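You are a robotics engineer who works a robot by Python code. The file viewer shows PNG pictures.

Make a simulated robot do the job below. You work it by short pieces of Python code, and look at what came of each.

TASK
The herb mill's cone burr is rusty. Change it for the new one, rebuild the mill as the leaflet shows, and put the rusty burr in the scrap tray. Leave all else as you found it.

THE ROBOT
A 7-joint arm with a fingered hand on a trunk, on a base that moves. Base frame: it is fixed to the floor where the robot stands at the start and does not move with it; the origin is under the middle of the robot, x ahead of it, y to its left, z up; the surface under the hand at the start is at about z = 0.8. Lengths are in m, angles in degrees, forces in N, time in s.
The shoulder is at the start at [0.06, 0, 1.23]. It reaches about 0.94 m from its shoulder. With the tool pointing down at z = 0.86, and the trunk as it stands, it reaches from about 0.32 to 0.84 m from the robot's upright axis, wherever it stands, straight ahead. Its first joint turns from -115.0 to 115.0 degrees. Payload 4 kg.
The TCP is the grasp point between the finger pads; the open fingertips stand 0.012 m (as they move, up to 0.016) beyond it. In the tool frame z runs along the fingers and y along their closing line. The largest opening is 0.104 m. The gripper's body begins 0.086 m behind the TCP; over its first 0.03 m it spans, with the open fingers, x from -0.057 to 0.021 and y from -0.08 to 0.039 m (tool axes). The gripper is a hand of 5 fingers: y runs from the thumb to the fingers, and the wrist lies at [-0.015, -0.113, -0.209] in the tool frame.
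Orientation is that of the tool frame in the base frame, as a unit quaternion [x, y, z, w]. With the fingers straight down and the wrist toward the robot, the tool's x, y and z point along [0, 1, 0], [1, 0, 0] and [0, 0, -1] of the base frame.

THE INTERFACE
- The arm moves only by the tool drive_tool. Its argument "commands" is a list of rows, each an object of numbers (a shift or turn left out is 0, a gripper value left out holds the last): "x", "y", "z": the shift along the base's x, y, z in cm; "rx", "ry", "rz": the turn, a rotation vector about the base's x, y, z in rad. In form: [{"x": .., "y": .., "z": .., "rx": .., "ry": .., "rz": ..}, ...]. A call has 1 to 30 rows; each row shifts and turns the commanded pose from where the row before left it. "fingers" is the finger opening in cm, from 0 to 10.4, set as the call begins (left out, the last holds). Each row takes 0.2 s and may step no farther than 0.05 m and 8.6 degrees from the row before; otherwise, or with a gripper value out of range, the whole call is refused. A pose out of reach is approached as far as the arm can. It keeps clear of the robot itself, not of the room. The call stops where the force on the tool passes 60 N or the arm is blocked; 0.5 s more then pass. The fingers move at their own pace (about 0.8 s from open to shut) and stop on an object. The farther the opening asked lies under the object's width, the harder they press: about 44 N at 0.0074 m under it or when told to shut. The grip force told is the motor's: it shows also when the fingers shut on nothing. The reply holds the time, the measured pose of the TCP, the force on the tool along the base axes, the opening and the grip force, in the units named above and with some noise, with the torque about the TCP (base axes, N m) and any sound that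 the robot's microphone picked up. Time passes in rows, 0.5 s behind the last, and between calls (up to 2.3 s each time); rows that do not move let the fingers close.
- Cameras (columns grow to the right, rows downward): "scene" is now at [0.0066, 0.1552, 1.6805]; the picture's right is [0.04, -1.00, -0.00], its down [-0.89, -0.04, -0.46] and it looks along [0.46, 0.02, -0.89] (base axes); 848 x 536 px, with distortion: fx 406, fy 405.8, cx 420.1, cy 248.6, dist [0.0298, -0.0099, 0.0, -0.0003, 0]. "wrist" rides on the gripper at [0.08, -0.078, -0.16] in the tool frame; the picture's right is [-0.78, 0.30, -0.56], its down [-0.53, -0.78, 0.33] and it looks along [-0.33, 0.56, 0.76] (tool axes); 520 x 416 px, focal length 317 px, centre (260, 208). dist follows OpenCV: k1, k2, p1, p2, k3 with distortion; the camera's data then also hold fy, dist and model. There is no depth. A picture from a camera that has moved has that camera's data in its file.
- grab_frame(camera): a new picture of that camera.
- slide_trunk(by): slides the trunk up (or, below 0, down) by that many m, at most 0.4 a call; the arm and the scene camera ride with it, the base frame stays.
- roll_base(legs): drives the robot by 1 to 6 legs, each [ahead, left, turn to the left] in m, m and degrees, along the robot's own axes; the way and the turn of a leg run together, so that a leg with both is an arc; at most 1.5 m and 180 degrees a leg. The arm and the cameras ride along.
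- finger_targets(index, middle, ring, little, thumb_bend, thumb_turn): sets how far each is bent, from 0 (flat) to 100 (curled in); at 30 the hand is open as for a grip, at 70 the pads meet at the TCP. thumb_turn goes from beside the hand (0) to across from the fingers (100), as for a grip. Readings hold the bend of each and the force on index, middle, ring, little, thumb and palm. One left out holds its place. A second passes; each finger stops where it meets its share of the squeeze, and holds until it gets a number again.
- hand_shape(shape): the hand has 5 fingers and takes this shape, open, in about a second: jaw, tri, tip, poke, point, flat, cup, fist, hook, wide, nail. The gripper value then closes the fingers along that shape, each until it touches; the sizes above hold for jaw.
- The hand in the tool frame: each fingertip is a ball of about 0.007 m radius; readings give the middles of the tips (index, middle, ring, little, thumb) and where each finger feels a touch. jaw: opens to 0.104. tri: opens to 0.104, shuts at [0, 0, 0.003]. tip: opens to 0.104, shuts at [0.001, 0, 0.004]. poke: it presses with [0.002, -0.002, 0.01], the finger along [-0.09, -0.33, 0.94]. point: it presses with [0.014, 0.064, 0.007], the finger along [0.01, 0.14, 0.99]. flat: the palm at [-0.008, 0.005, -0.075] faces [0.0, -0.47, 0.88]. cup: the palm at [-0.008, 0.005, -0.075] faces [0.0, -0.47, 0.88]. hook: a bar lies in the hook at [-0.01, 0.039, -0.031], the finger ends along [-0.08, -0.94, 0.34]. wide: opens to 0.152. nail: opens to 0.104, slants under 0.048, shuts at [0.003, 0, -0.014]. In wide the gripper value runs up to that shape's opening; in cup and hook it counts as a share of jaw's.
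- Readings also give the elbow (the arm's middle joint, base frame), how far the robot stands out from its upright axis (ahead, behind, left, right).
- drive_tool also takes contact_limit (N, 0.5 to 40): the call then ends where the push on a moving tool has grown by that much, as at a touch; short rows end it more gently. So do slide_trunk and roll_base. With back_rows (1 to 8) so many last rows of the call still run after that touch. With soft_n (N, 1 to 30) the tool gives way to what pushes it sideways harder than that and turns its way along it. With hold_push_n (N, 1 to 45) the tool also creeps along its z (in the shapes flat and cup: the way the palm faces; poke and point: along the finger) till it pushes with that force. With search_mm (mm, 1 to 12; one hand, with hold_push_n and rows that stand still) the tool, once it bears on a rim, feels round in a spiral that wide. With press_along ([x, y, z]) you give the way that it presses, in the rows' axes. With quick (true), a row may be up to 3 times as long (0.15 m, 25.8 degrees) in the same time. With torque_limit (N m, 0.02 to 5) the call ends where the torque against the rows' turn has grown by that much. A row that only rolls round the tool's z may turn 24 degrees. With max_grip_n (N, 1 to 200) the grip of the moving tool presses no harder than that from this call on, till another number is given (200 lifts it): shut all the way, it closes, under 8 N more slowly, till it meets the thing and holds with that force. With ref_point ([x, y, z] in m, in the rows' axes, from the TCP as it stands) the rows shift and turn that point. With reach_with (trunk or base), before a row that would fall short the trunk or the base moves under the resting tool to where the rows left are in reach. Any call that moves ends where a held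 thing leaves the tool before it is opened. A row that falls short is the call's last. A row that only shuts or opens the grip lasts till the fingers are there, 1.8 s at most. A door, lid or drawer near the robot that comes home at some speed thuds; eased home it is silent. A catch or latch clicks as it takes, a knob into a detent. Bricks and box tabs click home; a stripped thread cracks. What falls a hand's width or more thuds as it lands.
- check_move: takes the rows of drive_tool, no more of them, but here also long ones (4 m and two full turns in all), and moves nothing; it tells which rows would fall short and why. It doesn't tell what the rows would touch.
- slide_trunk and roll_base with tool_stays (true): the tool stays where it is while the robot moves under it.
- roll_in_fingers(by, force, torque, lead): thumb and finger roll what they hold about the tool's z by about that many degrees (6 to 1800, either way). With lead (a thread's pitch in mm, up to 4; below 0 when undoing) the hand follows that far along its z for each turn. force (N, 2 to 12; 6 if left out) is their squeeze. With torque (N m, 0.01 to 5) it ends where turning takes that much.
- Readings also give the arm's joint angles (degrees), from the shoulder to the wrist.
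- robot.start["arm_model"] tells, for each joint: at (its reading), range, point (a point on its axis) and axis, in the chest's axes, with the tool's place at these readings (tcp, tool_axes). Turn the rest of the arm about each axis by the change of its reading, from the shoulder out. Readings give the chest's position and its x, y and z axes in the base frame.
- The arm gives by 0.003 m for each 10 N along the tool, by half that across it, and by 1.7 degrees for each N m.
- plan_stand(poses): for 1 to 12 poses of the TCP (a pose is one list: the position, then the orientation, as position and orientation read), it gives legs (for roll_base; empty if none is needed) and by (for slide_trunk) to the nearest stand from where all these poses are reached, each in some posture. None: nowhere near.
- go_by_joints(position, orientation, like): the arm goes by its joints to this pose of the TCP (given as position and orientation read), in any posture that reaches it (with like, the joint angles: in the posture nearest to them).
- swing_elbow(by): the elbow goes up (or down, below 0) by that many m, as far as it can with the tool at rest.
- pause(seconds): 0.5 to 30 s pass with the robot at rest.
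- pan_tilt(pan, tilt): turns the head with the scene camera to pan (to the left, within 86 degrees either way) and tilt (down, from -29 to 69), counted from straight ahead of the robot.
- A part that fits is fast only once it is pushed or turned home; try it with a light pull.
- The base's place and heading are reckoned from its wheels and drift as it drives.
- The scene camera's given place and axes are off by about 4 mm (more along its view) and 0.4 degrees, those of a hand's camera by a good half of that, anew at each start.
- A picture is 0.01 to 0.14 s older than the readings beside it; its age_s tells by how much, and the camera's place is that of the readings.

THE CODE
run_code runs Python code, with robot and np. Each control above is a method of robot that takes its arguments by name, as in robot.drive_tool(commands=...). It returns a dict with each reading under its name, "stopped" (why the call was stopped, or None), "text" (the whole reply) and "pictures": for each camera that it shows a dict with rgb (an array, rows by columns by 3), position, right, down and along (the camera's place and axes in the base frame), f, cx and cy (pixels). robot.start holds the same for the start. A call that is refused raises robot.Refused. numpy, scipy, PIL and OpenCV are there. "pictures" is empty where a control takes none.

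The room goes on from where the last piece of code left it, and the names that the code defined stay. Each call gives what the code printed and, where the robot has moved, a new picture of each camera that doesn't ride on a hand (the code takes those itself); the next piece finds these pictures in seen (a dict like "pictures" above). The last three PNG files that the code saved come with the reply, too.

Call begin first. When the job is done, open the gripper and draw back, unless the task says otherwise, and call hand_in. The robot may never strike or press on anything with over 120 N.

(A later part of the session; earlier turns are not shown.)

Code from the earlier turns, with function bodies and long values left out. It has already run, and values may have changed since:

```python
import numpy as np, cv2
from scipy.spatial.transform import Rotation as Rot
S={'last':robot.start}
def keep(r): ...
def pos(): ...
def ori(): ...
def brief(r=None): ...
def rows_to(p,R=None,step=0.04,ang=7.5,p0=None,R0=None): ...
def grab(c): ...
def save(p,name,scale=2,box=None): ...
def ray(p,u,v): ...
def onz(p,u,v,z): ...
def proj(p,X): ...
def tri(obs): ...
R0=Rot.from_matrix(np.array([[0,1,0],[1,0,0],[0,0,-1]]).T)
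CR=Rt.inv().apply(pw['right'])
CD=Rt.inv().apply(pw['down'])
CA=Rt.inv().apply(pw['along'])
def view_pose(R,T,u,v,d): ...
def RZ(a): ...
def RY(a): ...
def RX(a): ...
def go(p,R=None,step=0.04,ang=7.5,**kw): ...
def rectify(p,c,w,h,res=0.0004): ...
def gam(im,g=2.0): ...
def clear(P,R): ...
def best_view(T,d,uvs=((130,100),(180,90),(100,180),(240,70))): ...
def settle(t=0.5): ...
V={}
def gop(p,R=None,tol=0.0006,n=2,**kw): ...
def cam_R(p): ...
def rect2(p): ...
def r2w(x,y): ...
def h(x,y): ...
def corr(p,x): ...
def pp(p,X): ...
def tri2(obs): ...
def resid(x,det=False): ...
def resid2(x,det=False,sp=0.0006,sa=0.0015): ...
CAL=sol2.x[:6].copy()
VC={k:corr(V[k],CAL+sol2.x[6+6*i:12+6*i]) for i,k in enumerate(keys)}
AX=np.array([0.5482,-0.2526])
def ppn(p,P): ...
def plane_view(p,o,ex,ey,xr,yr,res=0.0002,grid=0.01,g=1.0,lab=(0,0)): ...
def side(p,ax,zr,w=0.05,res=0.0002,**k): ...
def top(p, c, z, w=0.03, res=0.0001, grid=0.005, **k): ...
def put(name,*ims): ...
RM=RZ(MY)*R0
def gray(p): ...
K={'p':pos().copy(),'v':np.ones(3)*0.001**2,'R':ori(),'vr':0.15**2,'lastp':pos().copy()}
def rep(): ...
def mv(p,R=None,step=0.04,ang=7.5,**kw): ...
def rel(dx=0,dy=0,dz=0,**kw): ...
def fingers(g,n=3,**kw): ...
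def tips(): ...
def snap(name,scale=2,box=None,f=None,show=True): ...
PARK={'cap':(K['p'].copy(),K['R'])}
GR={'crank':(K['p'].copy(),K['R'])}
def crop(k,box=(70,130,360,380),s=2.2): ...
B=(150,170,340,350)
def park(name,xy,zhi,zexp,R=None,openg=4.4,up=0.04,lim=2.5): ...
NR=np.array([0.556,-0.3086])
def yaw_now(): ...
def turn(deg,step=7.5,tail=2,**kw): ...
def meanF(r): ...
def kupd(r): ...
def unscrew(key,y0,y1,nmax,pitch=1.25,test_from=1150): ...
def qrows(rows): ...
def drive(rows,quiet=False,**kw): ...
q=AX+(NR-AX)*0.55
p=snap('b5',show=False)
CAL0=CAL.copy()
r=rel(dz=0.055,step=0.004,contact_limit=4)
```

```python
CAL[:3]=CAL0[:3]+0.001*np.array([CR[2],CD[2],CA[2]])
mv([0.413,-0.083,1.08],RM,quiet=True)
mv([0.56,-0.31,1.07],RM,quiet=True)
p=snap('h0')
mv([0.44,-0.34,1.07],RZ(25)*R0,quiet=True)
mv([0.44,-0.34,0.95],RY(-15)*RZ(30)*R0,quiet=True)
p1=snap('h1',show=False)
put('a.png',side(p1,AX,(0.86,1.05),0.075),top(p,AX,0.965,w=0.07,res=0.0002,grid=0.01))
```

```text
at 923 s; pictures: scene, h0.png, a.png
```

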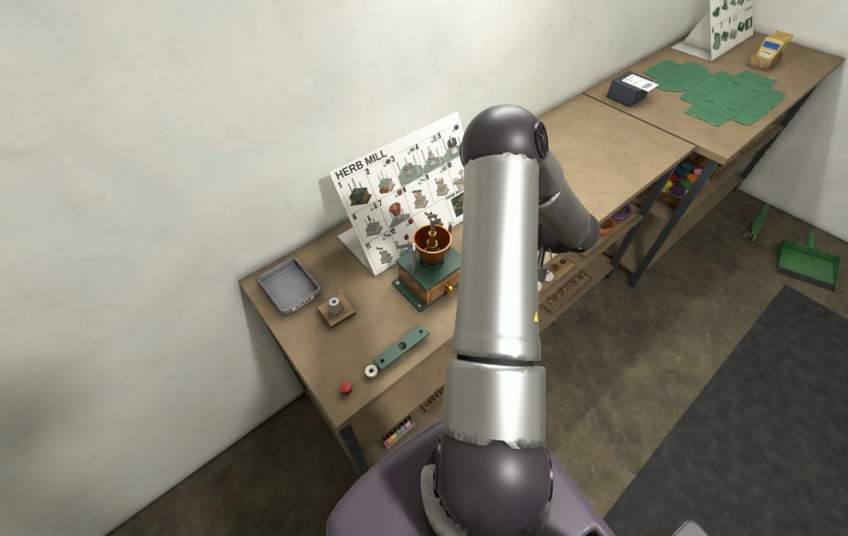

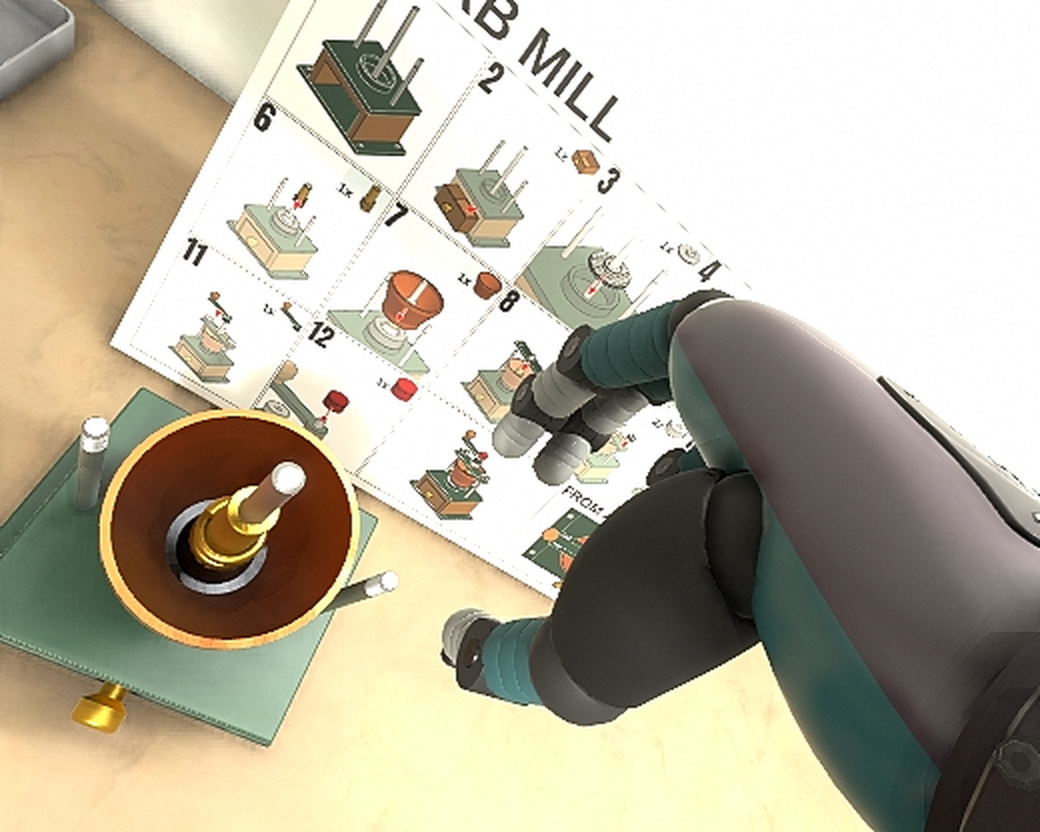

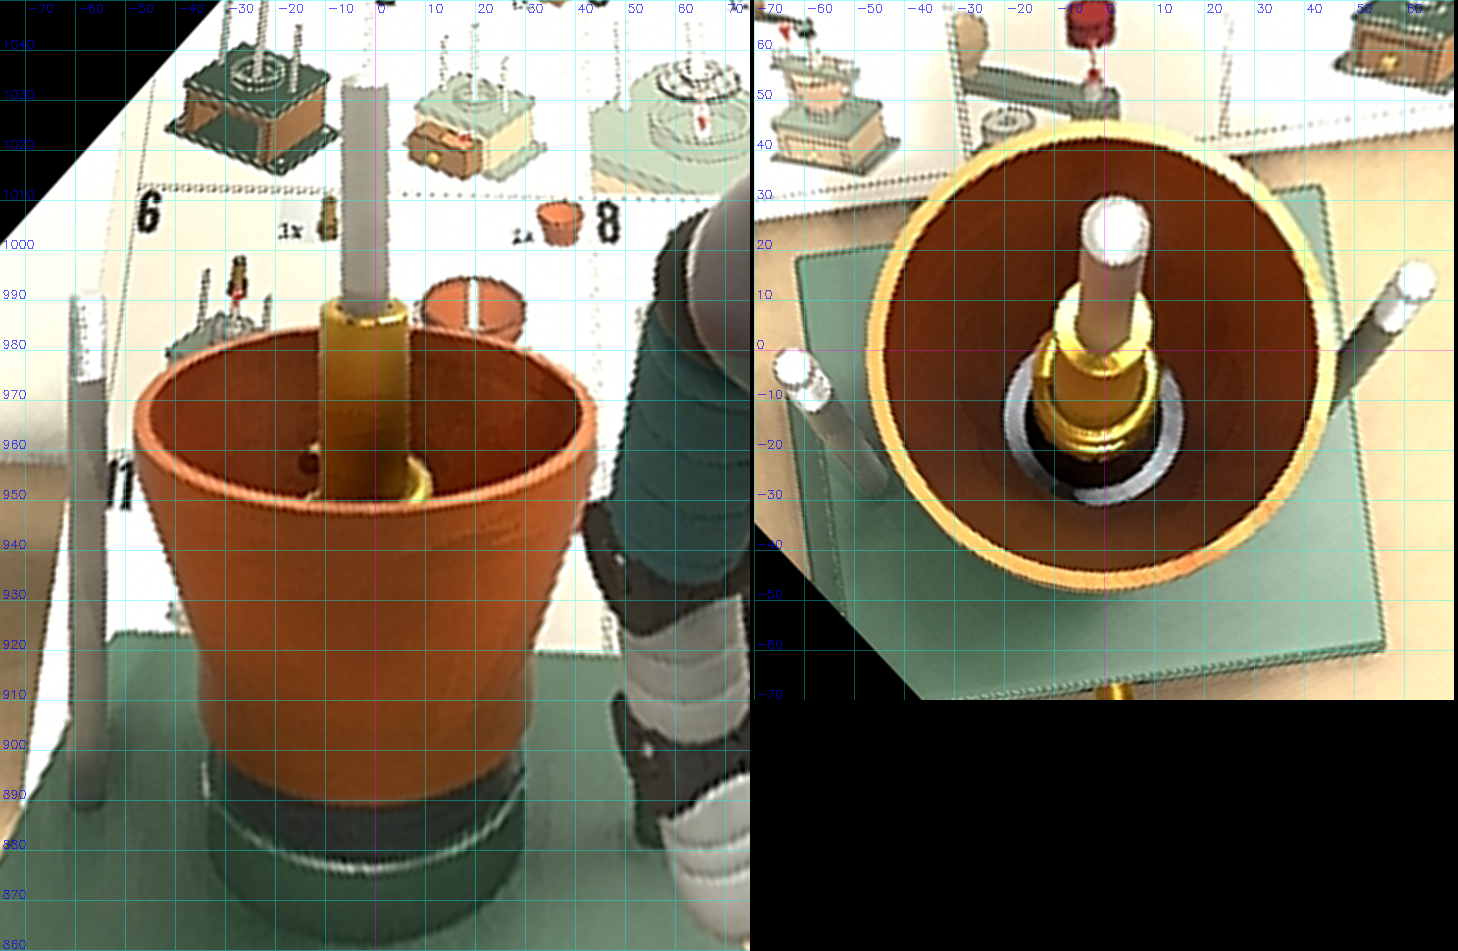

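```python
mv([0.44,-0.34,1.07],RZ(20)*R0,quiet=True)
RH=RZ(18)*R0
mv([AX[0],AX[1],1.07],RH,quiet=True)
r=fingers(10.4); print(r['fingertips'])
for z in (1.04,1.01,0.99): mv([AX[0]-0.0003,AX[1],z],RH,step=0.01,quiet=True)
snap('h2',show=False)
r=mv([AX[0]-0.0003,AX[1],0.965],RH,step=0.002,contact_limit=2.5); print(r.get('touch'))
snap('h3')
```

```text
est [ 0.5486 -0.2531  1.0701] read [0.5495, -0.2544, 1.0702] F [-0.06, 0.12, 0.15] T [0.05, 0.01, -0.02] gap 0.0962 gf 0.1 ff [0.1, 0.0, 0.1, 0.1, 0.0, 0.0] 
[[0.009, 0.0583, 0.003], [-0.0088, 0.0593, 0.0046], [-0.0249, -0.0072, -0.0547], [-0.0359, -0.0076, -0.062], [-0.0005, -0.059, 0.0022]]
est [ 0.5479 -0.2526  0.9651] read [0.5479, -0.2524, 0.9656] F [-0.3, -0.2, 0.6] T [0.02, 0.01, 0.0] gap 0.0962 gf 0.0 ff [0.0, 0.1, 0.1, 0.0, 0.0, 0.1] 
None
at 939 s; pictures: scene, h3.png
```

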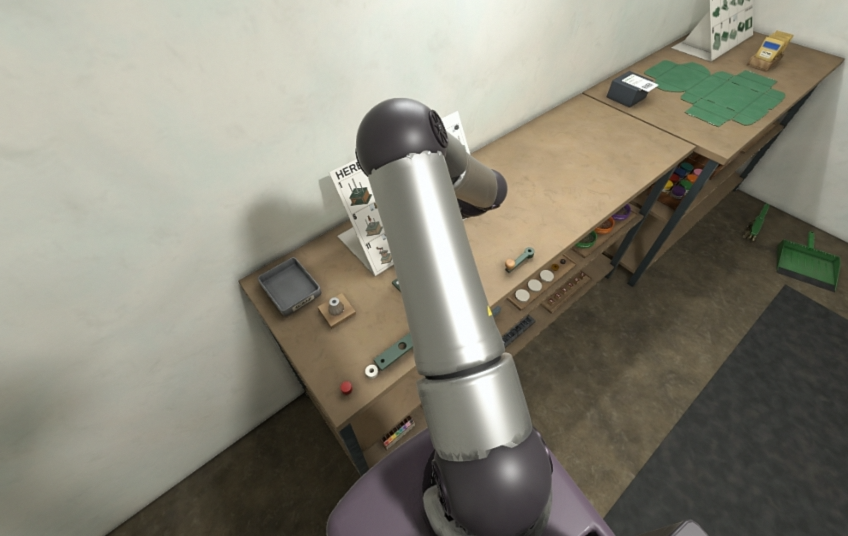

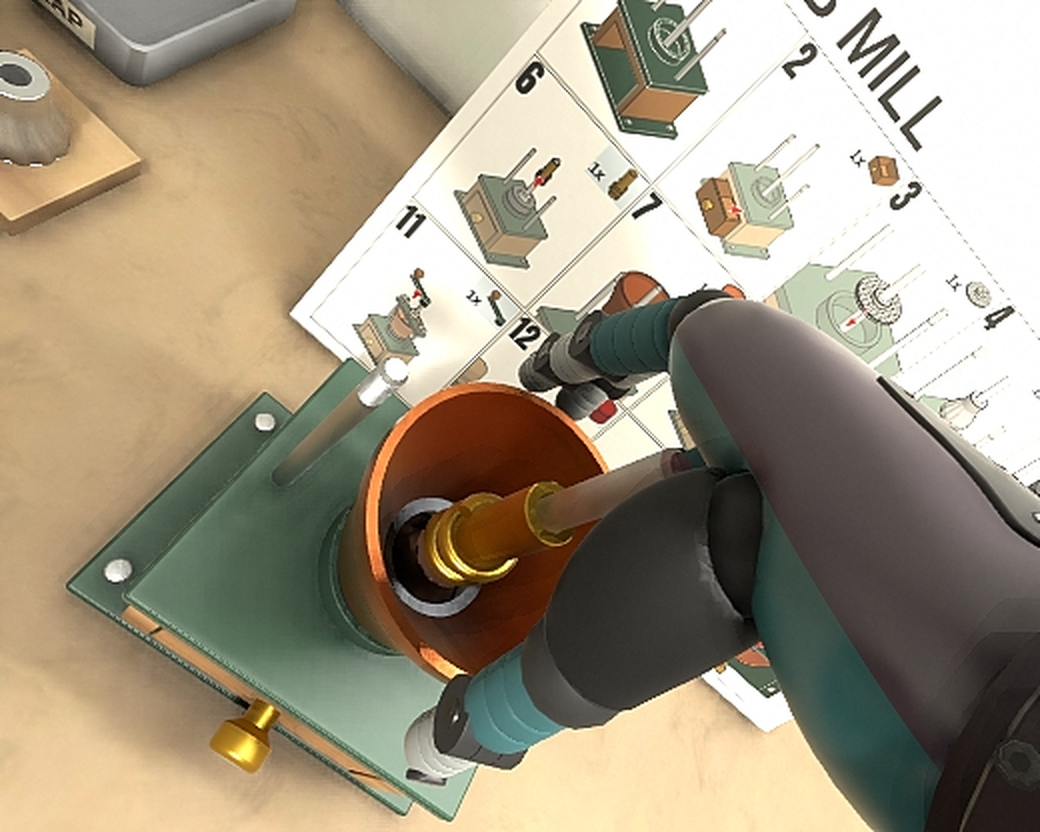

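```python
r=fingers(0,n=6,max_grip_n=10); print(r['touch'],r['fingertips'])
GR['hopper']=(K['p'].copy(),K['R'])
snap('h4',show=False)
r=rel(dz=0.006,step=0.001,contact_limit=6); print(r['touch'])
snap('h5',show=False)
if not r['stopped']:
    r=rel(dz=0.014,step=0.002,contact_limit=6); print(r['touch'])
snap('h6',show=False)
BH=(130,130,370,410)
put('a.png',crop('h4',BH,1.9),crop('h5',BH,1.9),crop('h6',BH,1.9))
```

```text
est [ 0.5479 -0.2526  0.9651] read [0.5479, -0.2523, 0.9654] F [0.17, 0.0, -0.08] T [0.01, -0.02, 0.0] gap 0.0816 gf 10.0 ff [5.7, 4.3, 0.0, 0.0, 10.1, 0.0] 
[[0.0082, 0.0453, 0.0037], [-0.0061, 0.0466, 0.0035], None, None, [0.0005, -0.0429, 0.0014]] [[0.0096, 0.0503, 0.0042], [-0.0088, 0.0513, 0.0041], [-0.0251, -0.0073, -0.0627], [-0.0357, -0.0078, -0.0686], [0.0003, -0.0481, 0.0022]]
est [ 0.5478 -0.2527  0.9712] read [0.5469, -0.2535, 0.9719] F [0.1, 0.1, -2.4] T [0.02, -0.02, 0.04] gap 0.0821 gf 9.3 ff [5.9, 4.3, 0.0, 0.0, 10.1, 0.0] 
[[0.0076, 0.0452, 0.0041], [-0.0067, 0.047, 0.0038], None, None, [0.0006, -0.0429, 0.0014]]
est [ 0.5478 -0.2529  0.9852] read [0.5481, -0.2543, 0.9851] F [-0.4, -0.4, -0.7] T [0.05, 0.03, -0.01] gap 0.0821 gf 10.3 ff [5.8, 4.4, 0.0, 0.1, 10.1, 0.0] 
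[[0.0091, 0.0449, 0.0041], [-0.007, 0.0468, 0.0043], None, None, [0.0005, -0.043, 0.0011]]
at 948 s; pictures: scene, a.png
```

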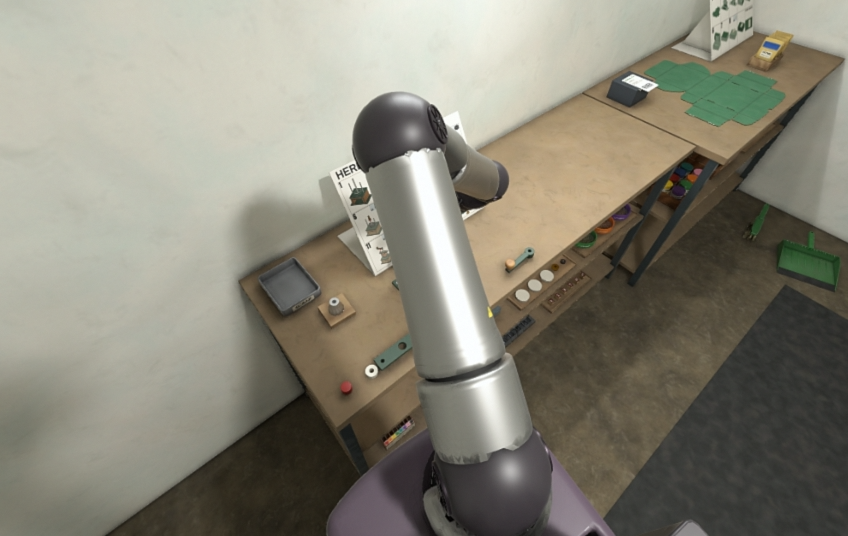

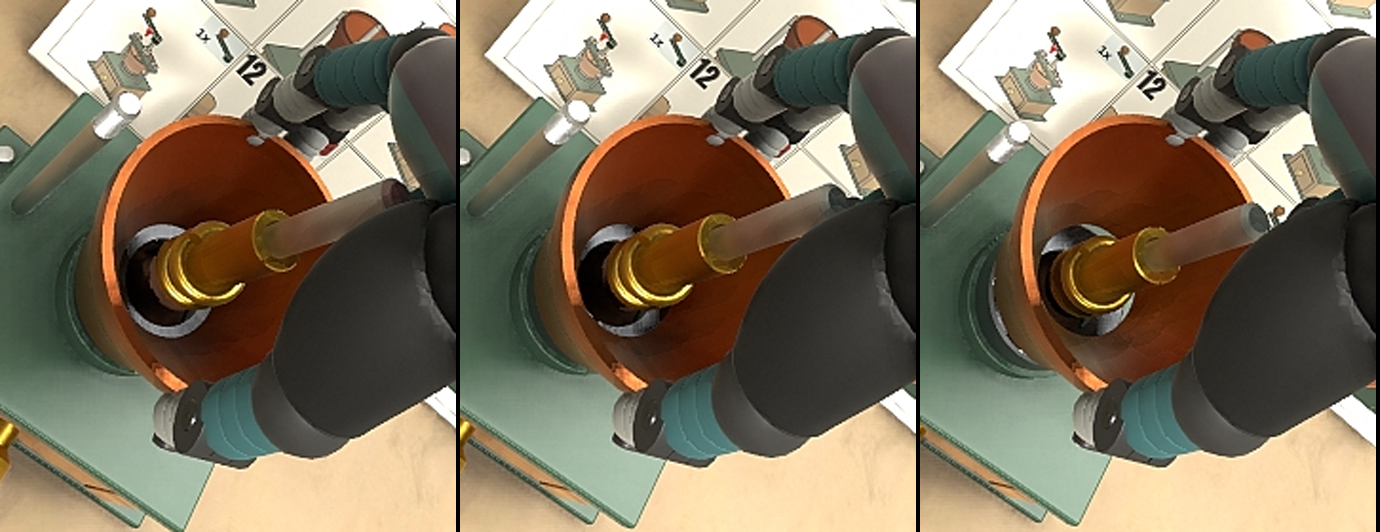

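```python
r=rel(dz=0.06,step=0.004,contact_limit=4)
if not r['stopped']: r=rel(dz=0.065,step=0.004,contact_limit=4)
if not r['stopped']:
    snap('h7',show=False)
    park('hopper',(0.578,-0.455),1.11,0.855,RH,openg=10.4,up=0.05)
    put('a.png',crop('h7',BH,1.9),crop('hopper_p0',BH,1.9),crop('hopper_p2',BH,1.9))
```

```text
est [ 0.5479 -0.2528  1.0454] read [0.5483, -0.2523, 1.0469] F [0.5, 0.6, -0.9] T [-0.03, 0.0, 0.02] gap 0.0837 gf 10.4 ff [6.2, 4.2, 0.0, 0.0, 10.2, 0.0] 
est [ 0.548  -0.2529  1.1105] read [0.5493, -0.2533, 1.1113] F [0.1, -0.1, -1.1] T [0.0, 0.03, -0.01] gap 0.0838 gf 10.2 ff [6.1, 4.2, 0.0, 0.0, 10.1, 0.0] 
est [ 0.578  -0.455   0.8548] read [0.5761, -0.4538, 0.8548] F [0.8, 0.5, -1.0] T [0.03, 0.0, -0.01] gap 0.0845 gf 9.4 ff [6.3, 4.5, 0.0, 0.0, 10.0, 0.0] STOP stopped in row 9: the force on the tool changed by as much as was asked; the commanded pose now lies on the row's line, as far along as the tool got
est [ 0.5777 -0.4548  0.9047] read [0.578, -0.4546, 0.9046] F [0.7, 0.0, -0.5] T [0.0, 0.0, 0.02] gap 0.0996 gf 0.1 ff [0.1, 0.1, 0.0, 0.1, 0.0, 0.1]
at 969 s; pictures: scene, a.png
```

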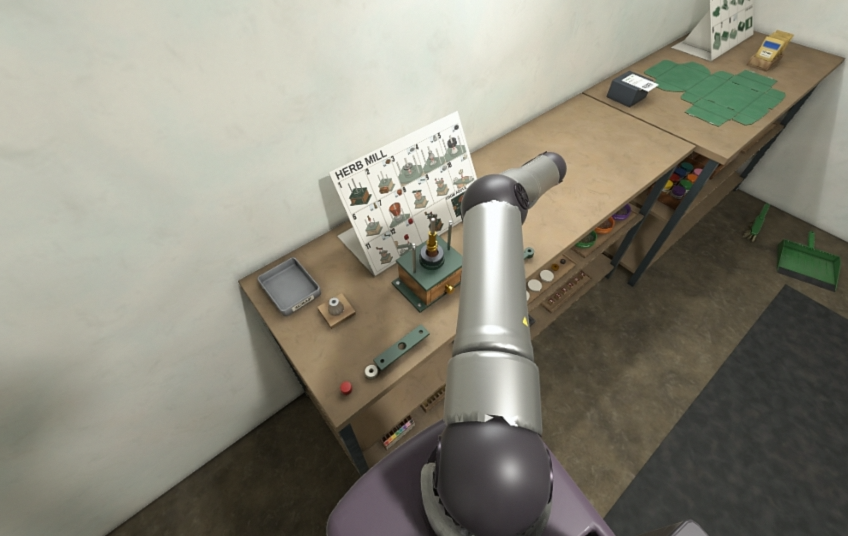

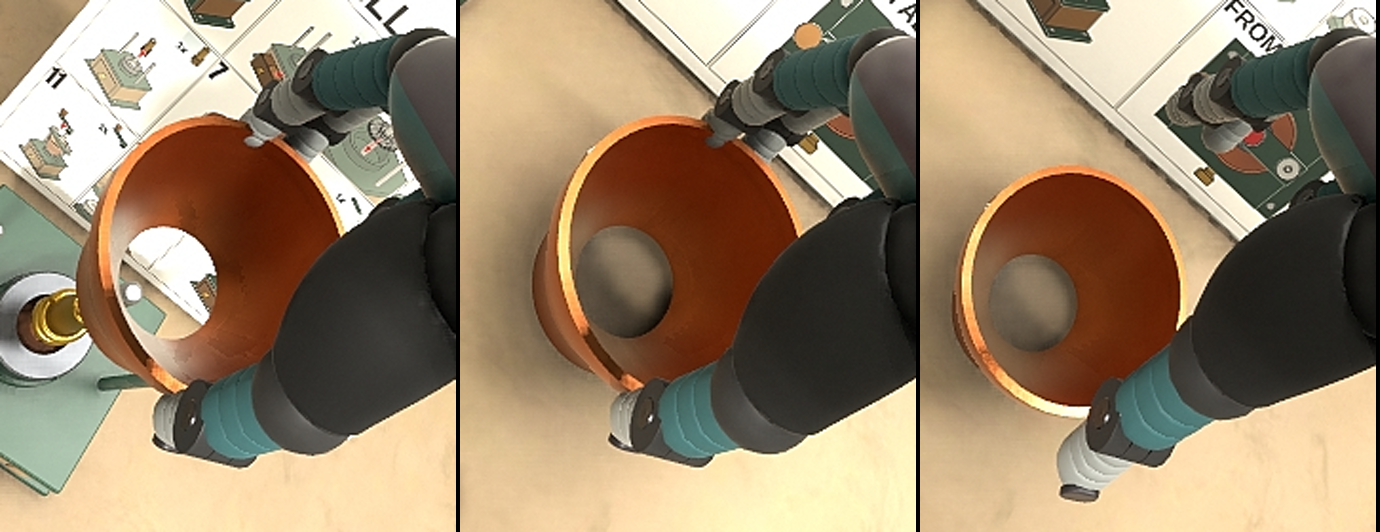

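```python
mv([0.578,-0.455,1.0],RH,quiet=True)
mv([0.45,-0.37,1.0],RZ(25)*R0,quiet=True)
fingers(3.6,quiet=True)
mv([0.46,-0.345,0.90],RY(-12)*RZ(30)*R0,quiet=True)
p1=snap('s0')
mv([0.46,-0.345,1.07],RZ(20)*R0,quiet=True)
mv([0.57,-0.30,1.06],RM,quiet=True)
p=snap('s1',show=False)
put('a.png',side(p1,AX,(0.86,1.0),0.05,0.00015),top(p,AX,0.915,w=0.05,res=0.00015,grid=0.01))
```

```text
at 978 s; pictures: scene, s0.png, a.png
```

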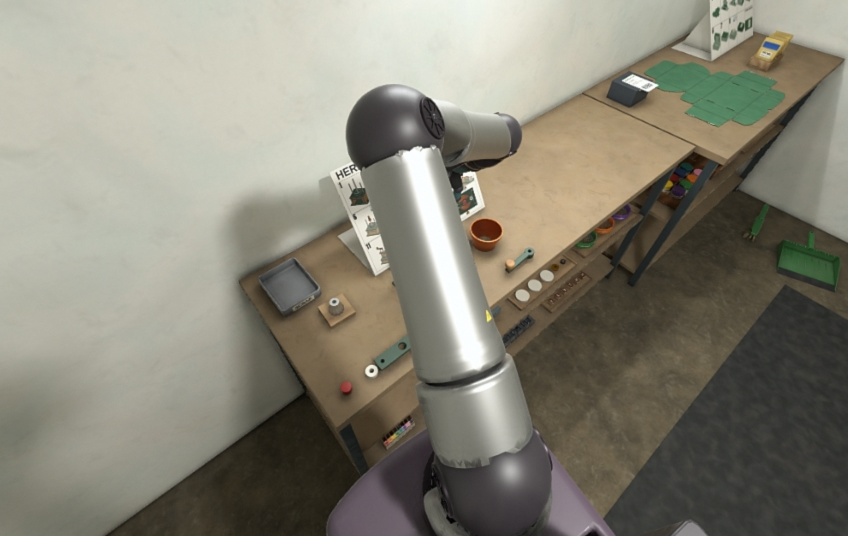

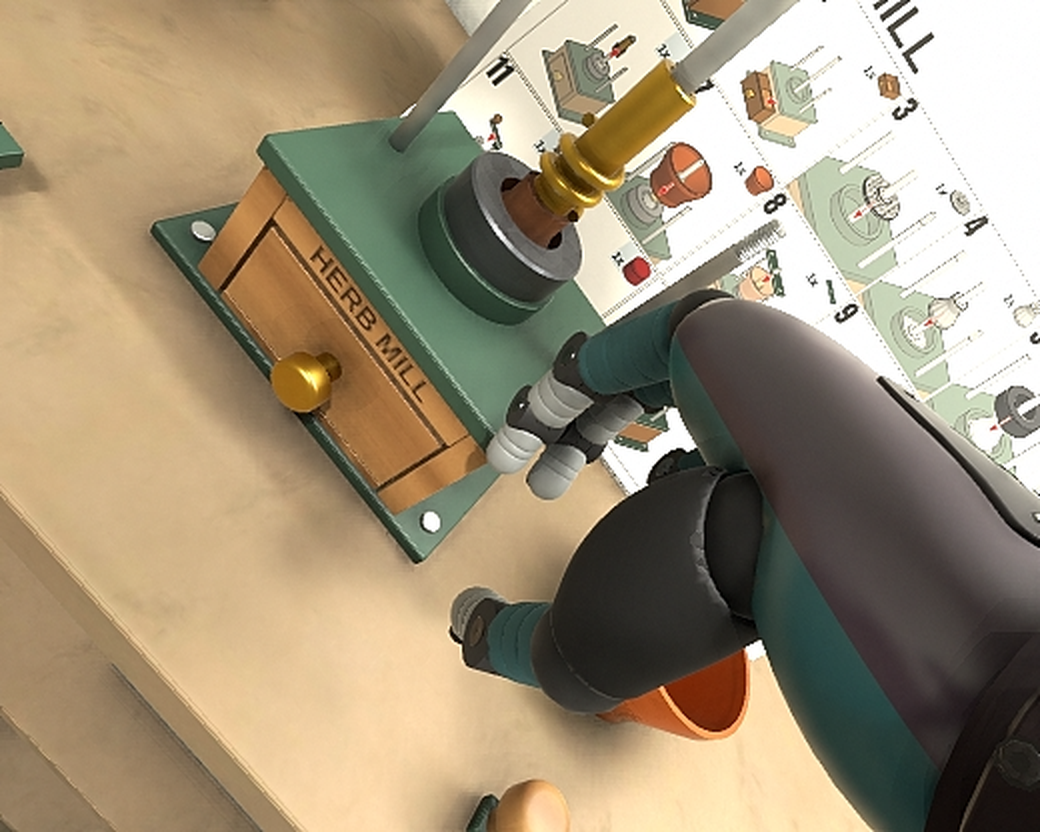

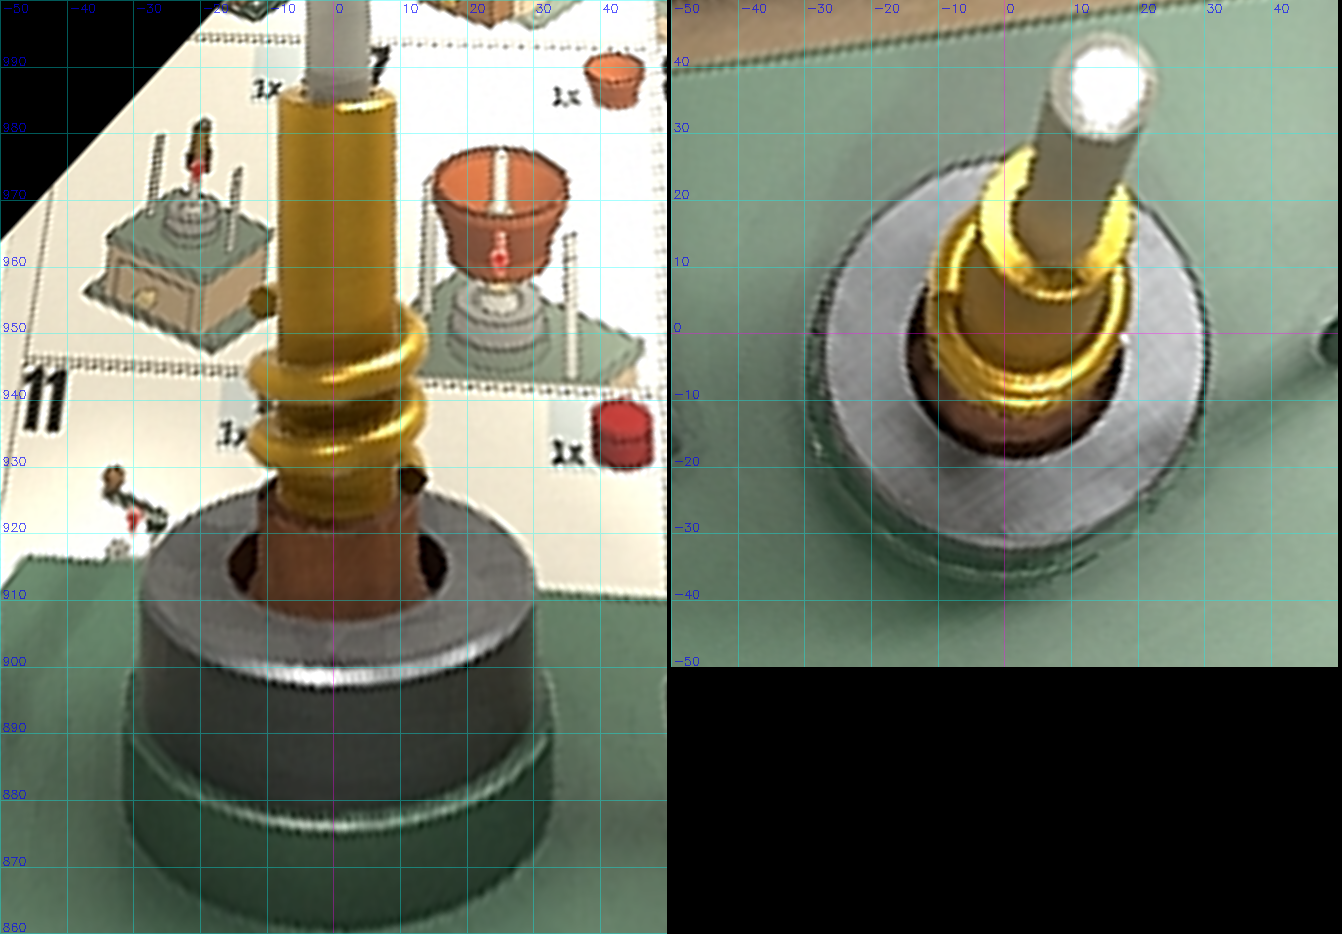

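```python
fingers(3.4,quiet=True)
mv([AX[0],AX[1],1.06],RH,quiet=True)
for z in (1.04,1.02,0.995): mv([AX[0]-0.0005,AX[1],z],RH,step=0.01,quiet=True)
r=mv([AX[0]-0.0005,AX[1],0.977],RH,step=0.003,contact_limit=2.5)
snap('s2',show=False)
r=fingers(0,n=7,max_grip_n=8); print(r['touch'],r['fingertips'])
GR['sleeve']=(K['p'].copy(),K['R'])
snap('s3',show=False)
r=rel(dz=0.01,step=0.001,contact_limit=5); print(r['touch'])
snap('s4',show=False)
put('a.png',crop('s2',B),crop('s3',B),crop('s4',B))
```

```text
est [ 0.5477 -0.2525  0.977 ] read [0.5474, -0.2515, 0.9768] F [0.1, -0.9, -0.2] T [0.0, 0.0, -0.01] gap 0.035 gf 0.0 ff [0.0, 0.0, 0.0, 0.1, 0.1, 0.0] 
est [ 0.5477 -0.2525  0.977 ] read [0.5474, -0.2514, 0.9766] F [0.31, 0.21, 0.12] T [0.0, -0.02, 0.01] gap 0.0099 gf 7.6 ff [3.4, 3.8, 0.0, 0.0, 6.2, 0.1] 
[[0.0053, 0.0066, 0.0035], [-0.0057, 0.0064, 0.0041], None, None, [0.001, -0.0079, 0.0038]] [[0.0086, 0.0098, 0.0045], [-0.0093, 0.01, 0.0036], [-0.0249, -0.0056, -0.0651], [-0.0363, -0.0061, -0.0693], [0.0013, -0.0139, 0.0031]]
est [ 0.5476 -0.2522  0.9872] read [0.5475, -0.2504, 0.9884] F [0.2, 0.3, -0.3] T [0.03, 0.01, 0.0] gap 0.0098 gf 7.8 ff [3.4, 4.1, 0.1, 0.0, 6.3, 0.0] 
[[0.0051, 0.0064, 0.0034], [-0.006, 0.0062, 0.004], None, None, [0.0015, -0.0085, 0.0032]]
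at 991 s; pictures: scene, a.png
```

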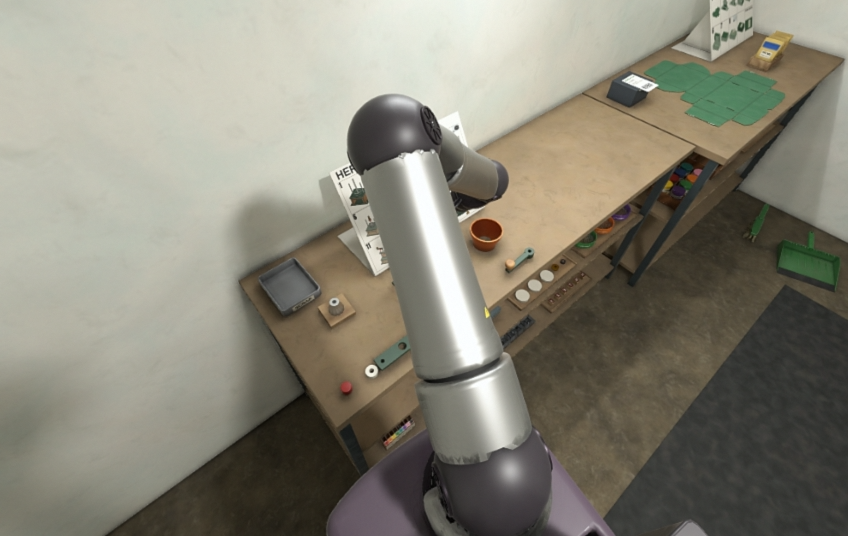

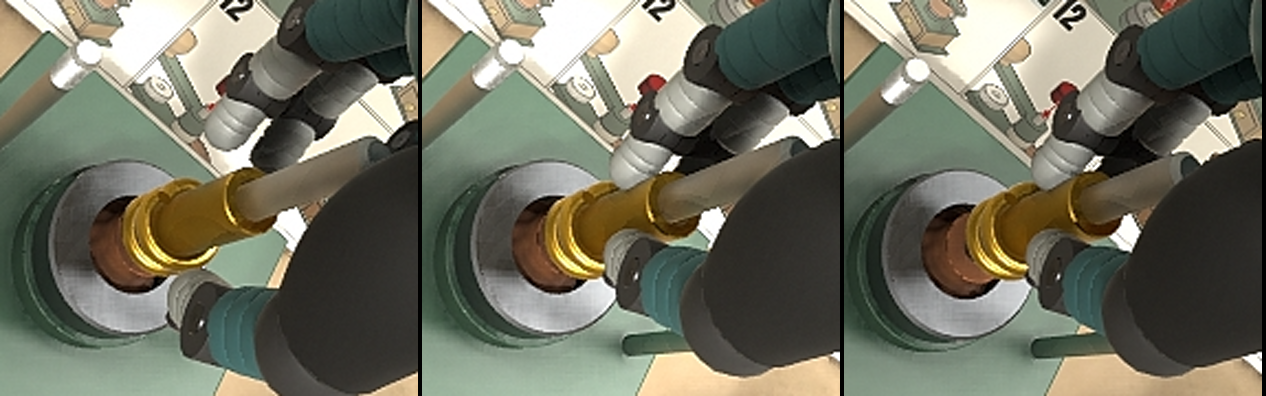

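```python
r=mv([K['p'][0],K['p'][1],1.04],None,step=0.003,contact_limit=4)
snap('s5',show=False)
if not r['stopped']: r=mv([K['p'][0],K['p'][1],1.076],None,step=0.003,contact_limit=4)
snap('s6',show=False)
if not r['stopped']: r=mv([K['p'][0],K['p'][1],1.105],None,step=0.003,contact_limit=4)
snap('s7',show=False)
if not r['stopped']:
    mv([0.487,-0.08,1.105],RH,step=0.02,quiet=True)
    mv([0.487,-0.08,0.865],RH,step=0.02)
    snap('s8',show=False)
    put('a.png',crop('s5',B,1.8),crop('s6',B,1.8),crop('s7',B,1.8),crop('s8',B,1.8))
```

```text
est [ 0.5477 -0.2521  1.04  ] read [0.5479, -0.2509, 1.0404] F [0.4, -0.3, -0.4] T [0.01, 0.02, 0.01] gap 0.0099 gf 7.7 ff [3.7, 4.3, 0.0, 0.0, 6.1, 0.1] 
est [ 0.5476 -0.252   1.076 ] read [0.5471, -0.2519, 1.0756] F [-0.3, -0.1, -1.7] T [0.03, 0.01, 0.02] gap 0.0096 gf 7.8 ff [5.0, 5.1, 0.0, 0.0, 6.9, 0.0] 
est [ 0.5476 -0.2519  1.1052] read [0.5477, -0.2507, 1.1067] F [0.6, 0.4, -0.6] T [0.0, -0.01, 0.01] gap 0.0096 gf 8.1 ff [4.9, 5.1, 0.1, 0.0, 6.9, 0.0] 
est [ 0.4869 -0.0798  0.8652] read [0.4867, -0.079, 0.8661] F [-0.5, -0.2, -1.1] T [-0.01, 0.01, -0.01] gap 0.0085 gf 8.0 ff [3.9, 4.6, 0.1, 0.0, 6.3, 0.0]
at 1009 s; pictures: scene, a.png
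```

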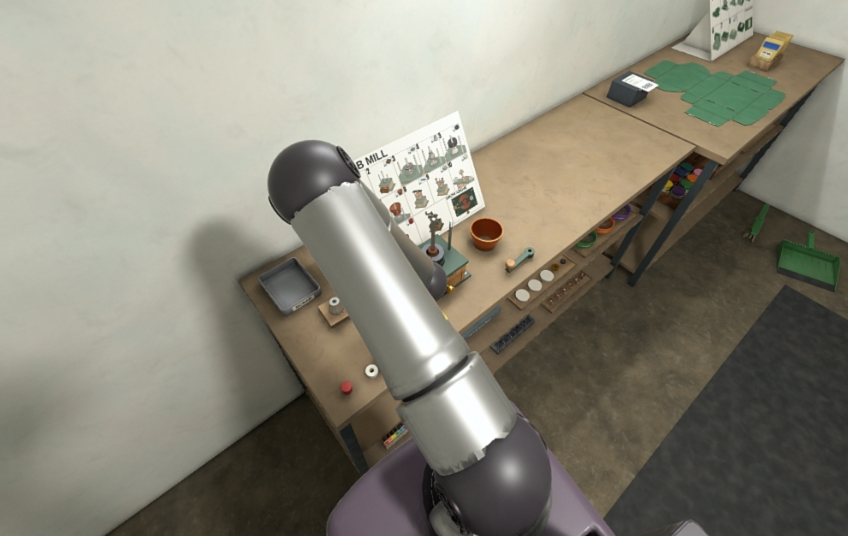

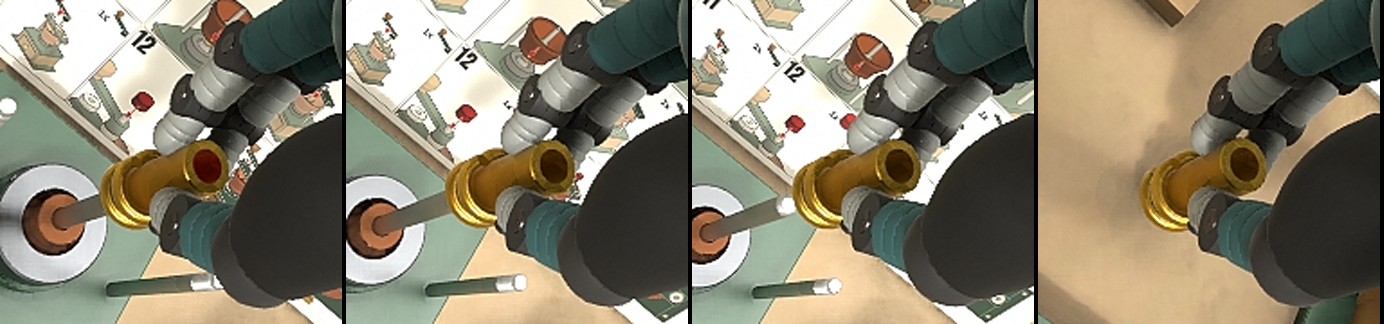

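```python
r=mv([0.487,-0.08,0.843],RH,step=0.001,contact_limit=2)
if r['stopped']:
    PARK['sleeve']=(K['p'].copy(),K['R'])
    snap('s9',show=False)
    fingers(0,n=3,max_grip_n=3)
    fingers(3.6,n=4)
    snap('s10',show=False)
    rel(dz=0.05,step=0.005)
    p=snap('s11',show=False)
    put('a.png',crop('s9',B),crop('s10',B),crop('s11',B))
```

```text
est [ 0.487  -0.08    0.8495] read [0.4877, -0.0801, 0.8495] F [0.9, 0.2, -0.2] T [0.0, -0.05, 0.01] gap 0.0097 gf 8.4 ff [4.4, 5.2, 0.1, 0.0, 6.7, 0.0] STOP stopped in row 18: the force on the tool changed by as much as was asked; the commanded pose now lies on the row's line, as far along as the tool got
est [ 0.487  -0.08    0.8497] read [0.4872, -0.0803, 0.8498] F [0.14, 0.01, -0.52] T [0.0, -0.02, 0.03] gap 0.0106 gf 3.4 ff [2.9, 2.8, 0.0, 0.1, 2.9, 0.0] 
est [ 0.487  -0.08    0.8497] read [0.4872, -0.0803, 0.85] F [-0.09, -0.11, -0.3] T [-0.02, 0.03, 0.02] gap 0.0367 gf 0.0 ff [0.0, 0.0, 0.1, 0.1, 0.0, 0.1] 
est [ 0.4872 -0.08    0.8999] read [0.4879, -0.08, 0.9003] F [0.0, -0.5, 0.1] T [-0.02, 0.0, -0.05] gap 0.0367 gf 0.0 ff [0.0, 0.1, 0.0, 0.0, 0.1, 0.1]
at 1021 s; pictures: scene, a.png
```

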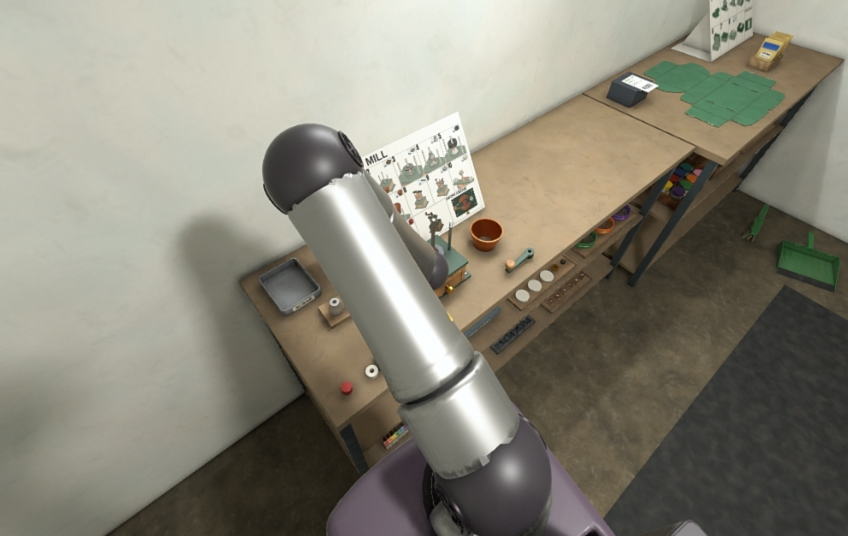

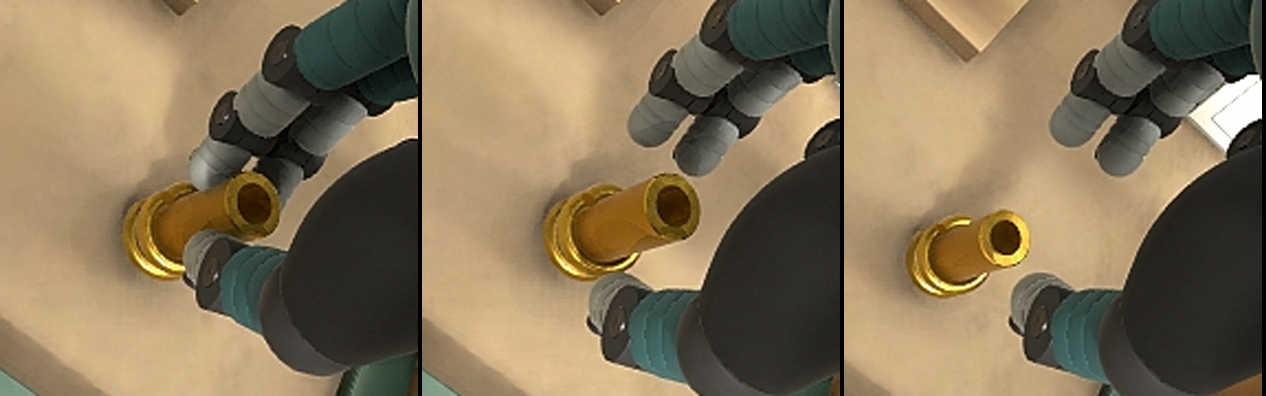

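```python
mv([0.487,-0.08,0.96],RH,quiet=True)
mv([0.58,-0.06,0.93],RZ(25)*R0,quiet=True)
p=snap('nb0')
NB=np.array([0.5909,0.0011])
fingers(6.6,n=4,quiet=True); pt=snap('ht',show=False); 
keep(robot.hand_shape(shape='tip')); fingers(6.6,n=4,quiet=True); pp_=snap('hp',show=False); print(S['last']['fingertips'])
def toolplane(p,x):
    Rr=K['R']; return plane_view(p,p['est']+Rr.apply([x,0,0]),Rr.apply([0,1,0]),Rr.apply([0,0,-1]),(-0.09,0.09),(-0.02,0.11),0.0003,0.01)
put('a.png',toolplane(pt,0.009),toolplane(pp_,0.0))
put('b.png',side(p,NB,(0.79,0.88),0.045,0.00015),top(p,NB,0.851,w=0.03))
```

```text
[[0.0006, 0.0406, 0.0037], [-0.0099, -0.0044, -0.0469], [-0.0244, -0.0066, -0.0557], [-0.0363, -0.008, -0.0625], [0.0006, -0.0408, 0.0027]]
at 1029 s; pictures: scene, nb0.png, a.png, b.png
```

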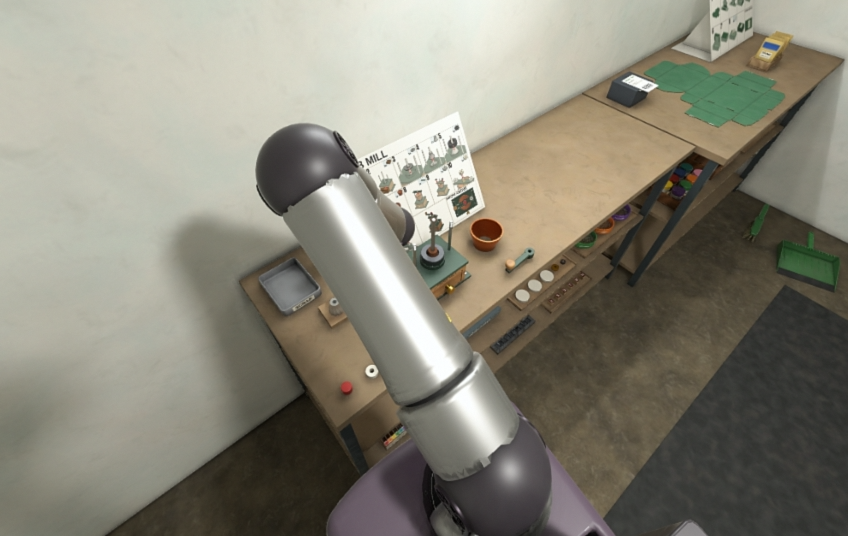

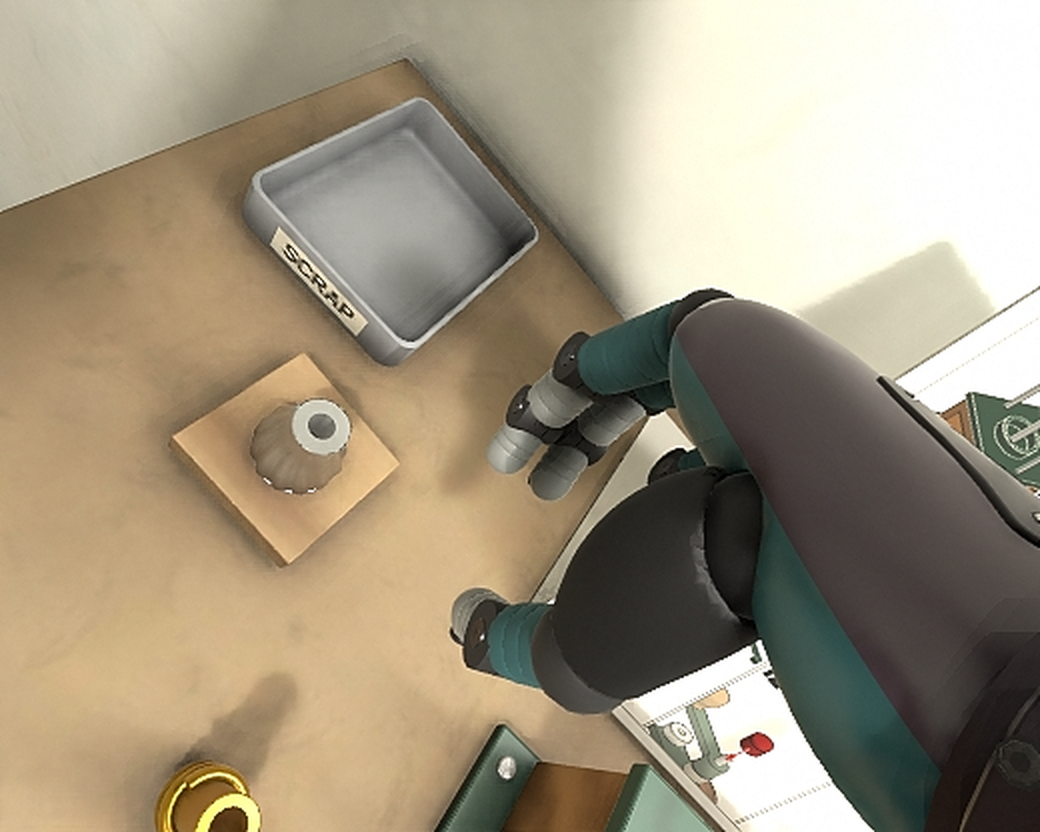

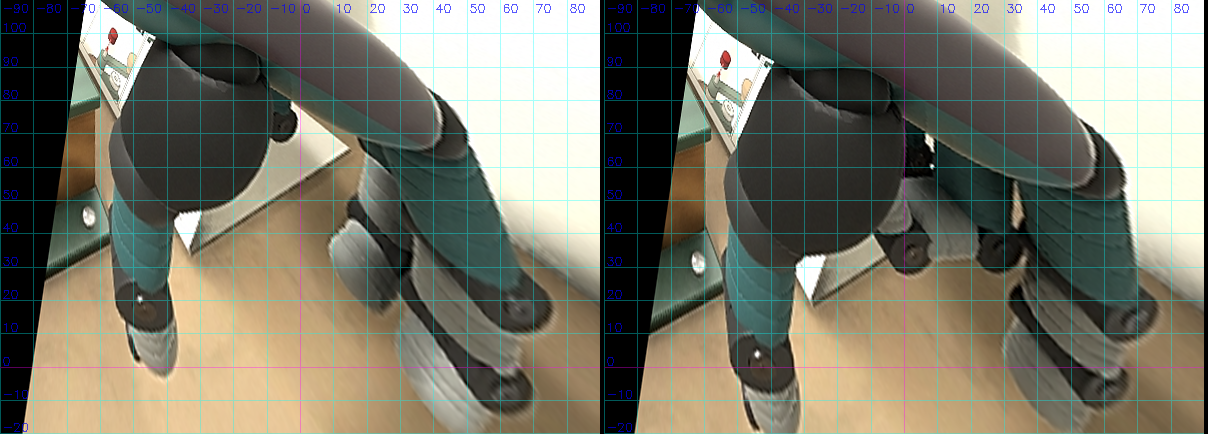

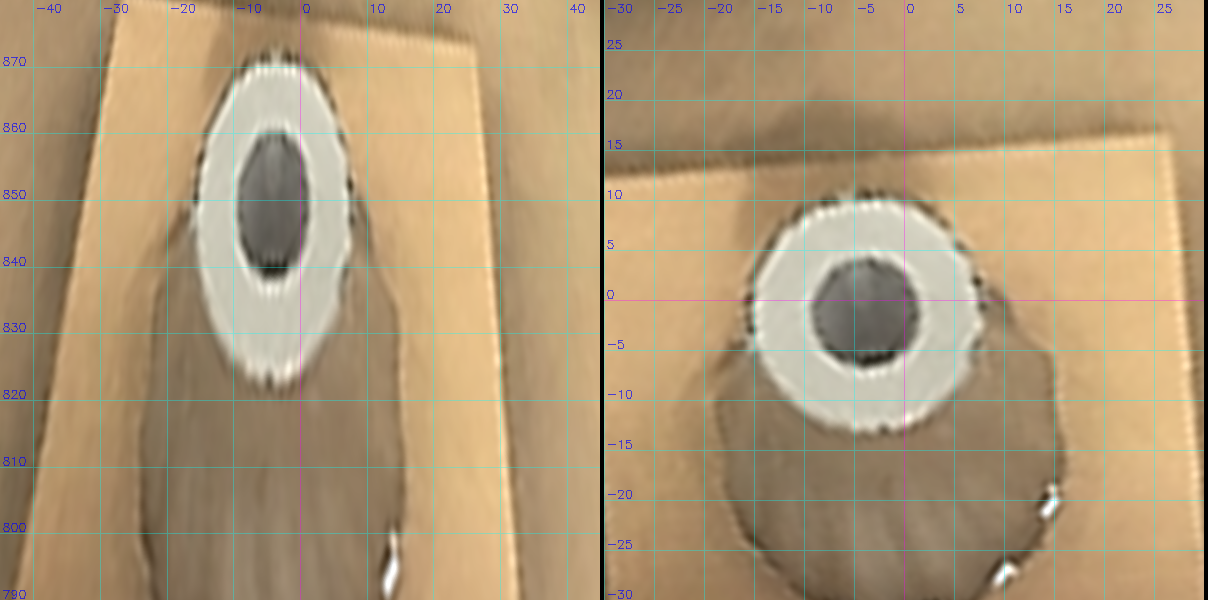

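```python
def RT(psi,th): return RZ(psi)*R0*Rot.from_euler('y',th,degrees=True)
RB=RT(-85,30)
print(RB.as_matrix())
X,e=tri([(VC['nb0'],*h(321,426)),(corr(V['v2'],CAL),*h(211,12)),(corr(V['v4'],CAL),*h(248,247)),(VC['h3'],*h(12,73))]); print('new burr top',X,e)
for (u,v) in [(254,182),(418,98),(538,234),(405,346)]: print(onz(VC['nb0'],*h(u,v),0.83))
mv([0.55,-0.08,1.10],RM,quiet=True)
keep(robot.hand_shape(shape='tri')); fingers(6.3,n=3,quiet=True)
mv([0.50,-0.25,1.10],RM,quiet=True)
rows=rows_to([0.52,-0.255,1.10],RB,p0=K['p'],R0=K['R'])
rows2=rows+[dict(x=2.5,z=-19),dict(z=19),dict(x=-4.5,y=32),dict(z=-28),dict(z=28),dict(x=21,y=1),dict(z=-24),dict(z=10),dict(x=-12,y=-8),dict(z=-11)]
print(len(rows2)); print(robot.check_move(commands=rows2)['text'])
```

```text
[[ 0.8627  0.0872  0.4981]
 [ 0.0755 -0.9962  0.0436]
 [ 0.5    -0.     -0.866 ]]
new burr top [0.5922 0.0043 0.848 ] [[2.1, 0.3], [-1.5, -0.2], [0.1, -0.2], [-0.1, -0.3]]
[0.6457 0.1189 0.83  ]
[0.7739 0.1405 0.83  ]
[0.7931 0.0368 0.83  ]
[0.6603 0.0185 0.83  ]
23
every row is in reach
fingertips at the last pose, as now bent (base frame): [[0.604, -0.043, 0.851], [0.588, -0.044, 0.842], [0.54, -0.003, 0.886], [0.528, -0.003, 0.886], [0.589, 0.034, 0.847]]
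at 1034 s; pictures: scene
```

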